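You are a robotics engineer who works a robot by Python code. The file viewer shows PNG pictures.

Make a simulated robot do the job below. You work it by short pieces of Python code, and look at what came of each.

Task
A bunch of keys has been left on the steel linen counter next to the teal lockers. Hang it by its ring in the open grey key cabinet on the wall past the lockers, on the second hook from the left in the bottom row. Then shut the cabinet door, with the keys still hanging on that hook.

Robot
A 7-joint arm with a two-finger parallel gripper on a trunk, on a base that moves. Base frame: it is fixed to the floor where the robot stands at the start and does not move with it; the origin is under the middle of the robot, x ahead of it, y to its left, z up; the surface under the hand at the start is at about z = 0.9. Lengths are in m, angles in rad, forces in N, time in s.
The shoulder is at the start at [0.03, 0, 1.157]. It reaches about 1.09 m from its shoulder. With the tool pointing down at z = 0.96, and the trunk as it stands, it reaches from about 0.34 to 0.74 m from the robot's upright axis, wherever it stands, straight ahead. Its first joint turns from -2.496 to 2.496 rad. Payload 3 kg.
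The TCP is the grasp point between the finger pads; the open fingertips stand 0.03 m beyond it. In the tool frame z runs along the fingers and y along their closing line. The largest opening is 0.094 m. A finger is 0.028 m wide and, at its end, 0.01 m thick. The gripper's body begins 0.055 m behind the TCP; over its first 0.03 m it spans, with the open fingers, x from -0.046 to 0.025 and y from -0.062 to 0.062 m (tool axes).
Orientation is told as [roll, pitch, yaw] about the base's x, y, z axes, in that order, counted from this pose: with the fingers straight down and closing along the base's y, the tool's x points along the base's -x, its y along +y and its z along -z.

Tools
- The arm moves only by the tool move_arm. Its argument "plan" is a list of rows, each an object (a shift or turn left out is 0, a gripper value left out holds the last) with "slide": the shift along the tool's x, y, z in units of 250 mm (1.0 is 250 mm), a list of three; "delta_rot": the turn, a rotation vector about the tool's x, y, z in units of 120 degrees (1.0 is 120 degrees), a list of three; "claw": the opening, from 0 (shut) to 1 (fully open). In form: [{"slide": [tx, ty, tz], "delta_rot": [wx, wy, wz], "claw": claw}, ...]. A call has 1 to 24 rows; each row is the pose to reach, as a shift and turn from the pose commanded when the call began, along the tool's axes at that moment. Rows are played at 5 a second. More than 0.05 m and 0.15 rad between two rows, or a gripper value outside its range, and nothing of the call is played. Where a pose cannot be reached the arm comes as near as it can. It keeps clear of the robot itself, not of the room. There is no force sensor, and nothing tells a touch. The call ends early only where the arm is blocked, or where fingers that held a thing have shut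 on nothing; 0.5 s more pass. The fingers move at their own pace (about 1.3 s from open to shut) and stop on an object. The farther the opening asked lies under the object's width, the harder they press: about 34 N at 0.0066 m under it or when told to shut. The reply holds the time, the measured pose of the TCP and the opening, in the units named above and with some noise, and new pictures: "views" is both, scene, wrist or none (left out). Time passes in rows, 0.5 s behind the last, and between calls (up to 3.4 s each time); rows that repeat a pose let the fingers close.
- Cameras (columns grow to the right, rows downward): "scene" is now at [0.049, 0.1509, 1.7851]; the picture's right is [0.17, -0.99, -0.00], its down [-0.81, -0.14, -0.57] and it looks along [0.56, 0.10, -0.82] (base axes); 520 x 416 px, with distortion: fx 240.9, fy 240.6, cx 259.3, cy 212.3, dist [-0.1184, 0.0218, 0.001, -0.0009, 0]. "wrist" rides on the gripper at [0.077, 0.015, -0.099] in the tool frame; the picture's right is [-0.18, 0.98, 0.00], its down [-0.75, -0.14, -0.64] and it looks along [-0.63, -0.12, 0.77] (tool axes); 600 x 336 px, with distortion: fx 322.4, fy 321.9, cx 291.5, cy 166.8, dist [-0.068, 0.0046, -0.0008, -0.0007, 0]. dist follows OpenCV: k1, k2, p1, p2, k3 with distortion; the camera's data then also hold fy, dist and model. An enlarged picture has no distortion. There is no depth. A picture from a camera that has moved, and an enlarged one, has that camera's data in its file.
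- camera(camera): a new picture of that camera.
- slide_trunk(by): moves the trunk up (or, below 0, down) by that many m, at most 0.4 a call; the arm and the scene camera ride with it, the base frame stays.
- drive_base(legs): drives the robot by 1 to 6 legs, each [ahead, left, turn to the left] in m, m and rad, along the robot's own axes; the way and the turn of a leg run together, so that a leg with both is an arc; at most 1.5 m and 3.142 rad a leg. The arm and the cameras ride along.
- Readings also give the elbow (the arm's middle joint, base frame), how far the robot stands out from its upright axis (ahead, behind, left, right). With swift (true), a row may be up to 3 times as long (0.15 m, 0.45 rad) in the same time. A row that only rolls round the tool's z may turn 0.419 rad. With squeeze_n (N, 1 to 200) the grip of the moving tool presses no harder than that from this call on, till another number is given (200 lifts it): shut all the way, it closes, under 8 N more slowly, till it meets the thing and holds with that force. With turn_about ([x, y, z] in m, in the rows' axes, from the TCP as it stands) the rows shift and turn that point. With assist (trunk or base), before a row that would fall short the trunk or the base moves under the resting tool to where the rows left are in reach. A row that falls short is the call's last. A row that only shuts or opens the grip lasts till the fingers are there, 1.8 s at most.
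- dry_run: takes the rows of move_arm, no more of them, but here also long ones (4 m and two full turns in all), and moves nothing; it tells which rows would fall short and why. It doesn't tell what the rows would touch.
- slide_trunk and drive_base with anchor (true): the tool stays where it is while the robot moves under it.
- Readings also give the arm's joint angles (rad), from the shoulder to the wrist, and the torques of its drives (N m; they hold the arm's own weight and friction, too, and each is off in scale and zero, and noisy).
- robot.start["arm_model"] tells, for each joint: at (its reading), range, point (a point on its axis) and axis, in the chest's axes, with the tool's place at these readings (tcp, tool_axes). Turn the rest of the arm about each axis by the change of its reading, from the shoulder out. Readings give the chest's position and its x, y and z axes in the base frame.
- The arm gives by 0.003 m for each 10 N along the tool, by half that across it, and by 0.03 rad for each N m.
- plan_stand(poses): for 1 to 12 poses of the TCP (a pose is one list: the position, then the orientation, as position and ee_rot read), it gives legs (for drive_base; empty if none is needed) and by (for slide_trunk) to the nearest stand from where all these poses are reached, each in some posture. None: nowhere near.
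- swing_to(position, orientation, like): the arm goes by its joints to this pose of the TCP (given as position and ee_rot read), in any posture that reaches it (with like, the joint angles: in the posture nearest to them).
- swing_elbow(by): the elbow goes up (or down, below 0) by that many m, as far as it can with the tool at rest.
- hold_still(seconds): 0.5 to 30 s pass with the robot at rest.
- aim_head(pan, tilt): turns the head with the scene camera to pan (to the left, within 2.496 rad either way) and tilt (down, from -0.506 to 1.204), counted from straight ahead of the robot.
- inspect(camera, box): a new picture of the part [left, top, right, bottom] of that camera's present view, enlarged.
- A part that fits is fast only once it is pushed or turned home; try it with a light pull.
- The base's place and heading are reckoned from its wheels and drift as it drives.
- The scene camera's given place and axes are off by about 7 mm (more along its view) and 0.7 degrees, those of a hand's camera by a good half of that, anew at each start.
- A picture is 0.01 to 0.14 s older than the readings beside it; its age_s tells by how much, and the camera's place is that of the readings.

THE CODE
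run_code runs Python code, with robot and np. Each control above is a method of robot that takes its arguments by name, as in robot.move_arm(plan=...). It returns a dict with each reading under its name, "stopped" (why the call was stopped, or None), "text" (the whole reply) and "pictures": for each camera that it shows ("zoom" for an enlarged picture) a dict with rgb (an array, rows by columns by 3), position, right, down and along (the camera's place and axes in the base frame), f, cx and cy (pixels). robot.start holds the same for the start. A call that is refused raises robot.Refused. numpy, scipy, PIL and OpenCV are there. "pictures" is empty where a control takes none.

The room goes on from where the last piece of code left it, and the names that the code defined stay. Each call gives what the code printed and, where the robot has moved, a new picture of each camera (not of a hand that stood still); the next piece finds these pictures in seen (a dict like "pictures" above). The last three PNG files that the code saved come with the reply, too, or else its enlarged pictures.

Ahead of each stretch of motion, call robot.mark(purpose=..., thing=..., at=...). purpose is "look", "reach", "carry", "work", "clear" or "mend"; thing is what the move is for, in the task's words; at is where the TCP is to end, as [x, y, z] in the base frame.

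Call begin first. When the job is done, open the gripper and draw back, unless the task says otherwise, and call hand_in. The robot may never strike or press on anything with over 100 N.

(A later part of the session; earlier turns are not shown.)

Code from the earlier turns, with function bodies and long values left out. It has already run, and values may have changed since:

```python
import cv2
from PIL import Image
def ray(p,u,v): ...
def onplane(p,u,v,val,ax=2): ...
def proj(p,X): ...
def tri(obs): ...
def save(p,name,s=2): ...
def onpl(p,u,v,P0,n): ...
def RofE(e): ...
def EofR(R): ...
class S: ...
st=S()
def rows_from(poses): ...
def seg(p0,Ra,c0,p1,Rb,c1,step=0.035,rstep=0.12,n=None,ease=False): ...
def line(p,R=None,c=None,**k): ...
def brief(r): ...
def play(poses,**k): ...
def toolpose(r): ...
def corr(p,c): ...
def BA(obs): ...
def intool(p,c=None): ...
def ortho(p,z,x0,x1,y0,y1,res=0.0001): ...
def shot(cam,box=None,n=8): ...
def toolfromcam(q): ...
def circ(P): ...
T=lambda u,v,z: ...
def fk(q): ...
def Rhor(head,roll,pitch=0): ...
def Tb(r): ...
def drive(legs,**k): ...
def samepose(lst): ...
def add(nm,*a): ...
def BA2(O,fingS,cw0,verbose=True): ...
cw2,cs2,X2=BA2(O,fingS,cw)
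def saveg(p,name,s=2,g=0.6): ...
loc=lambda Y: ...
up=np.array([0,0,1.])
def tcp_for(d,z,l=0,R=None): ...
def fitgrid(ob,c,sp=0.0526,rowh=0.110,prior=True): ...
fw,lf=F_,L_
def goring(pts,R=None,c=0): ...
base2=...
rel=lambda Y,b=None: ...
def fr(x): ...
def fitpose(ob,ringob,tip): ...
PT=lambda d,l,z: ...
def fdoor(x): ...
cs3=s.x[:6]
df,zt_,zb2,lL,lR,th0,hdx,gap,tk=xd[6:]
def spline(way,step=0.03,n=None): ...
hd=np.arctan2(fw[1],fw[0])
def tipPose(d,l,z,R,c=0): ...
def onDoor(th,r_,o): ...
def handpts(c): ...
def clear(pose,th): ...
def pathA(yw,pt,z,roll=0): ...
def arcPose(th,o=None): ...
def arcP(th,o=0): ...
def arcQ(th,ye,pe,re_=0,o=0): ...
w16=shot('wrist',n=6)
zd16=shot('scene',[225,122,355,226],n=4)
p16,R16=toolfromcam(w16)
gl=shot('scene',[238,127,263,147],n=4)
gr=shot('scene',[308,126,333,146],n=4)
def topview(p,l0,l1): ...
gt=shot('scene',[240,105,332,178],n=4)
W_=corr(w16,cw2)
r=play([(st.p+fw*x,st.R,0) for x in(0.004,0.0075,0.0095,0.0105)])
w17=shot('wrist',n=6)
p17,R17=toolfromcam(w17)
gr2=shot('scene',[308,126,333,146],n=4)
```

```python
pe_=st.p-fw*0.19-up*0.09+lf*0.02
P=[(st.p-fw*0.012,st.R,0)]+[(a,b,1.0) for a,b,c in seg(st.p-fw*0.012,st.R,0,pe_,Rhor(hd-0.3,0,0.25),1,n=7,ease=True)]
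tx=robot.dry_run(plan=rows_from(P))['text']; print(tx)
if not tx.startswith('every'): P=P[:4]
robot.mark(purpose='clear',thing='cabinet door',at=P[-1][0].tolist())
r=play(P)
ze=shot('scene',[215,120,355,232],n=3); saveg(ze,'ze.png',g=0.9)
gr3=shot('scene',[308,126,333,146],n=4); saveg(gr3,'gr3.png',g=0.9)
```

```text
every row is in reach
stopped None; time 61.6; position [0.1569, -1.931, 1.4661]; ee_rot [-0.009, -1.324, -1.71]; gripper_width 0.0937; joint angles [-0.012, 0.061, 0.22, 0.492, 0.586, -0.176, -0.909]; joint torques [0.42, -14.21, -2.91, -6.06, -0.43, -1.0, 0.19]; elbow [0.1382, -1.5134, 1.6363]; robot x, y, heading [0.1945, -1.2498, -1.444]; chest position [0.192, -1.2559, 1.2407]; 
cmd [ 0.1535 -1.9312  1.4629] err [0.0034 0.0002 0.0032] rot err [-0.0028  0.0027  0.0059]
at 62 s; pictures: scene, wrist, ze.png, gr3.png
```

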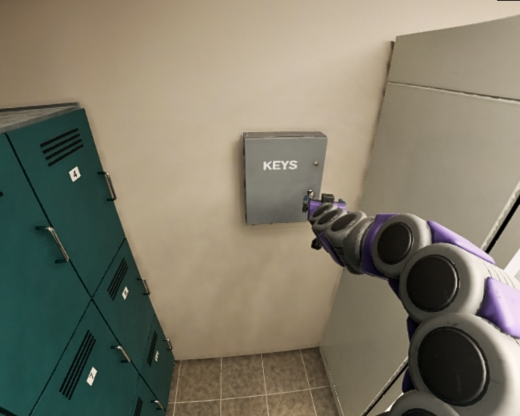

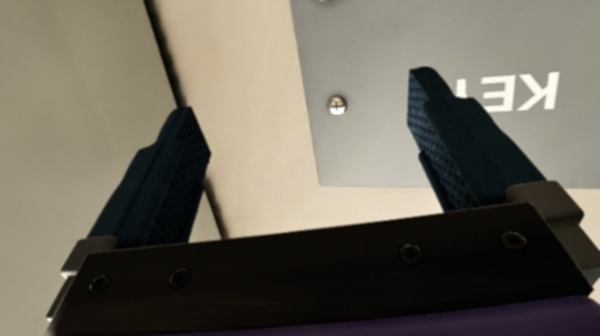

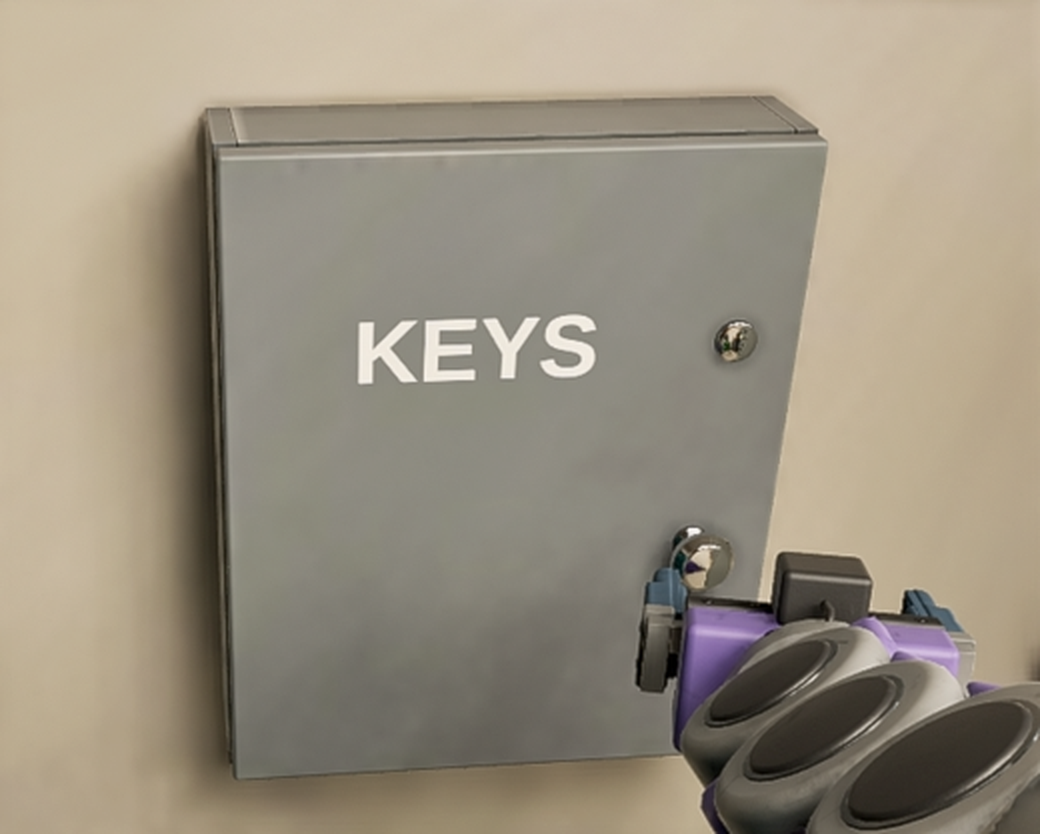

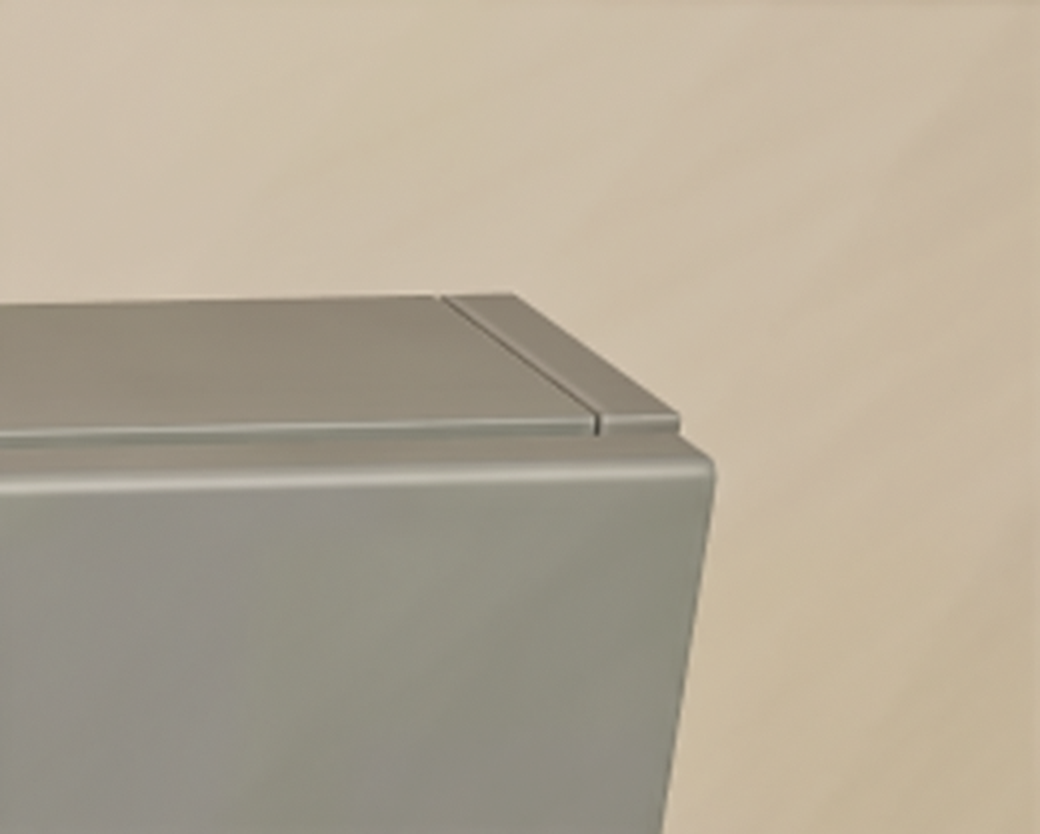

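Request:
hand_in()

```text
Handed in.
```

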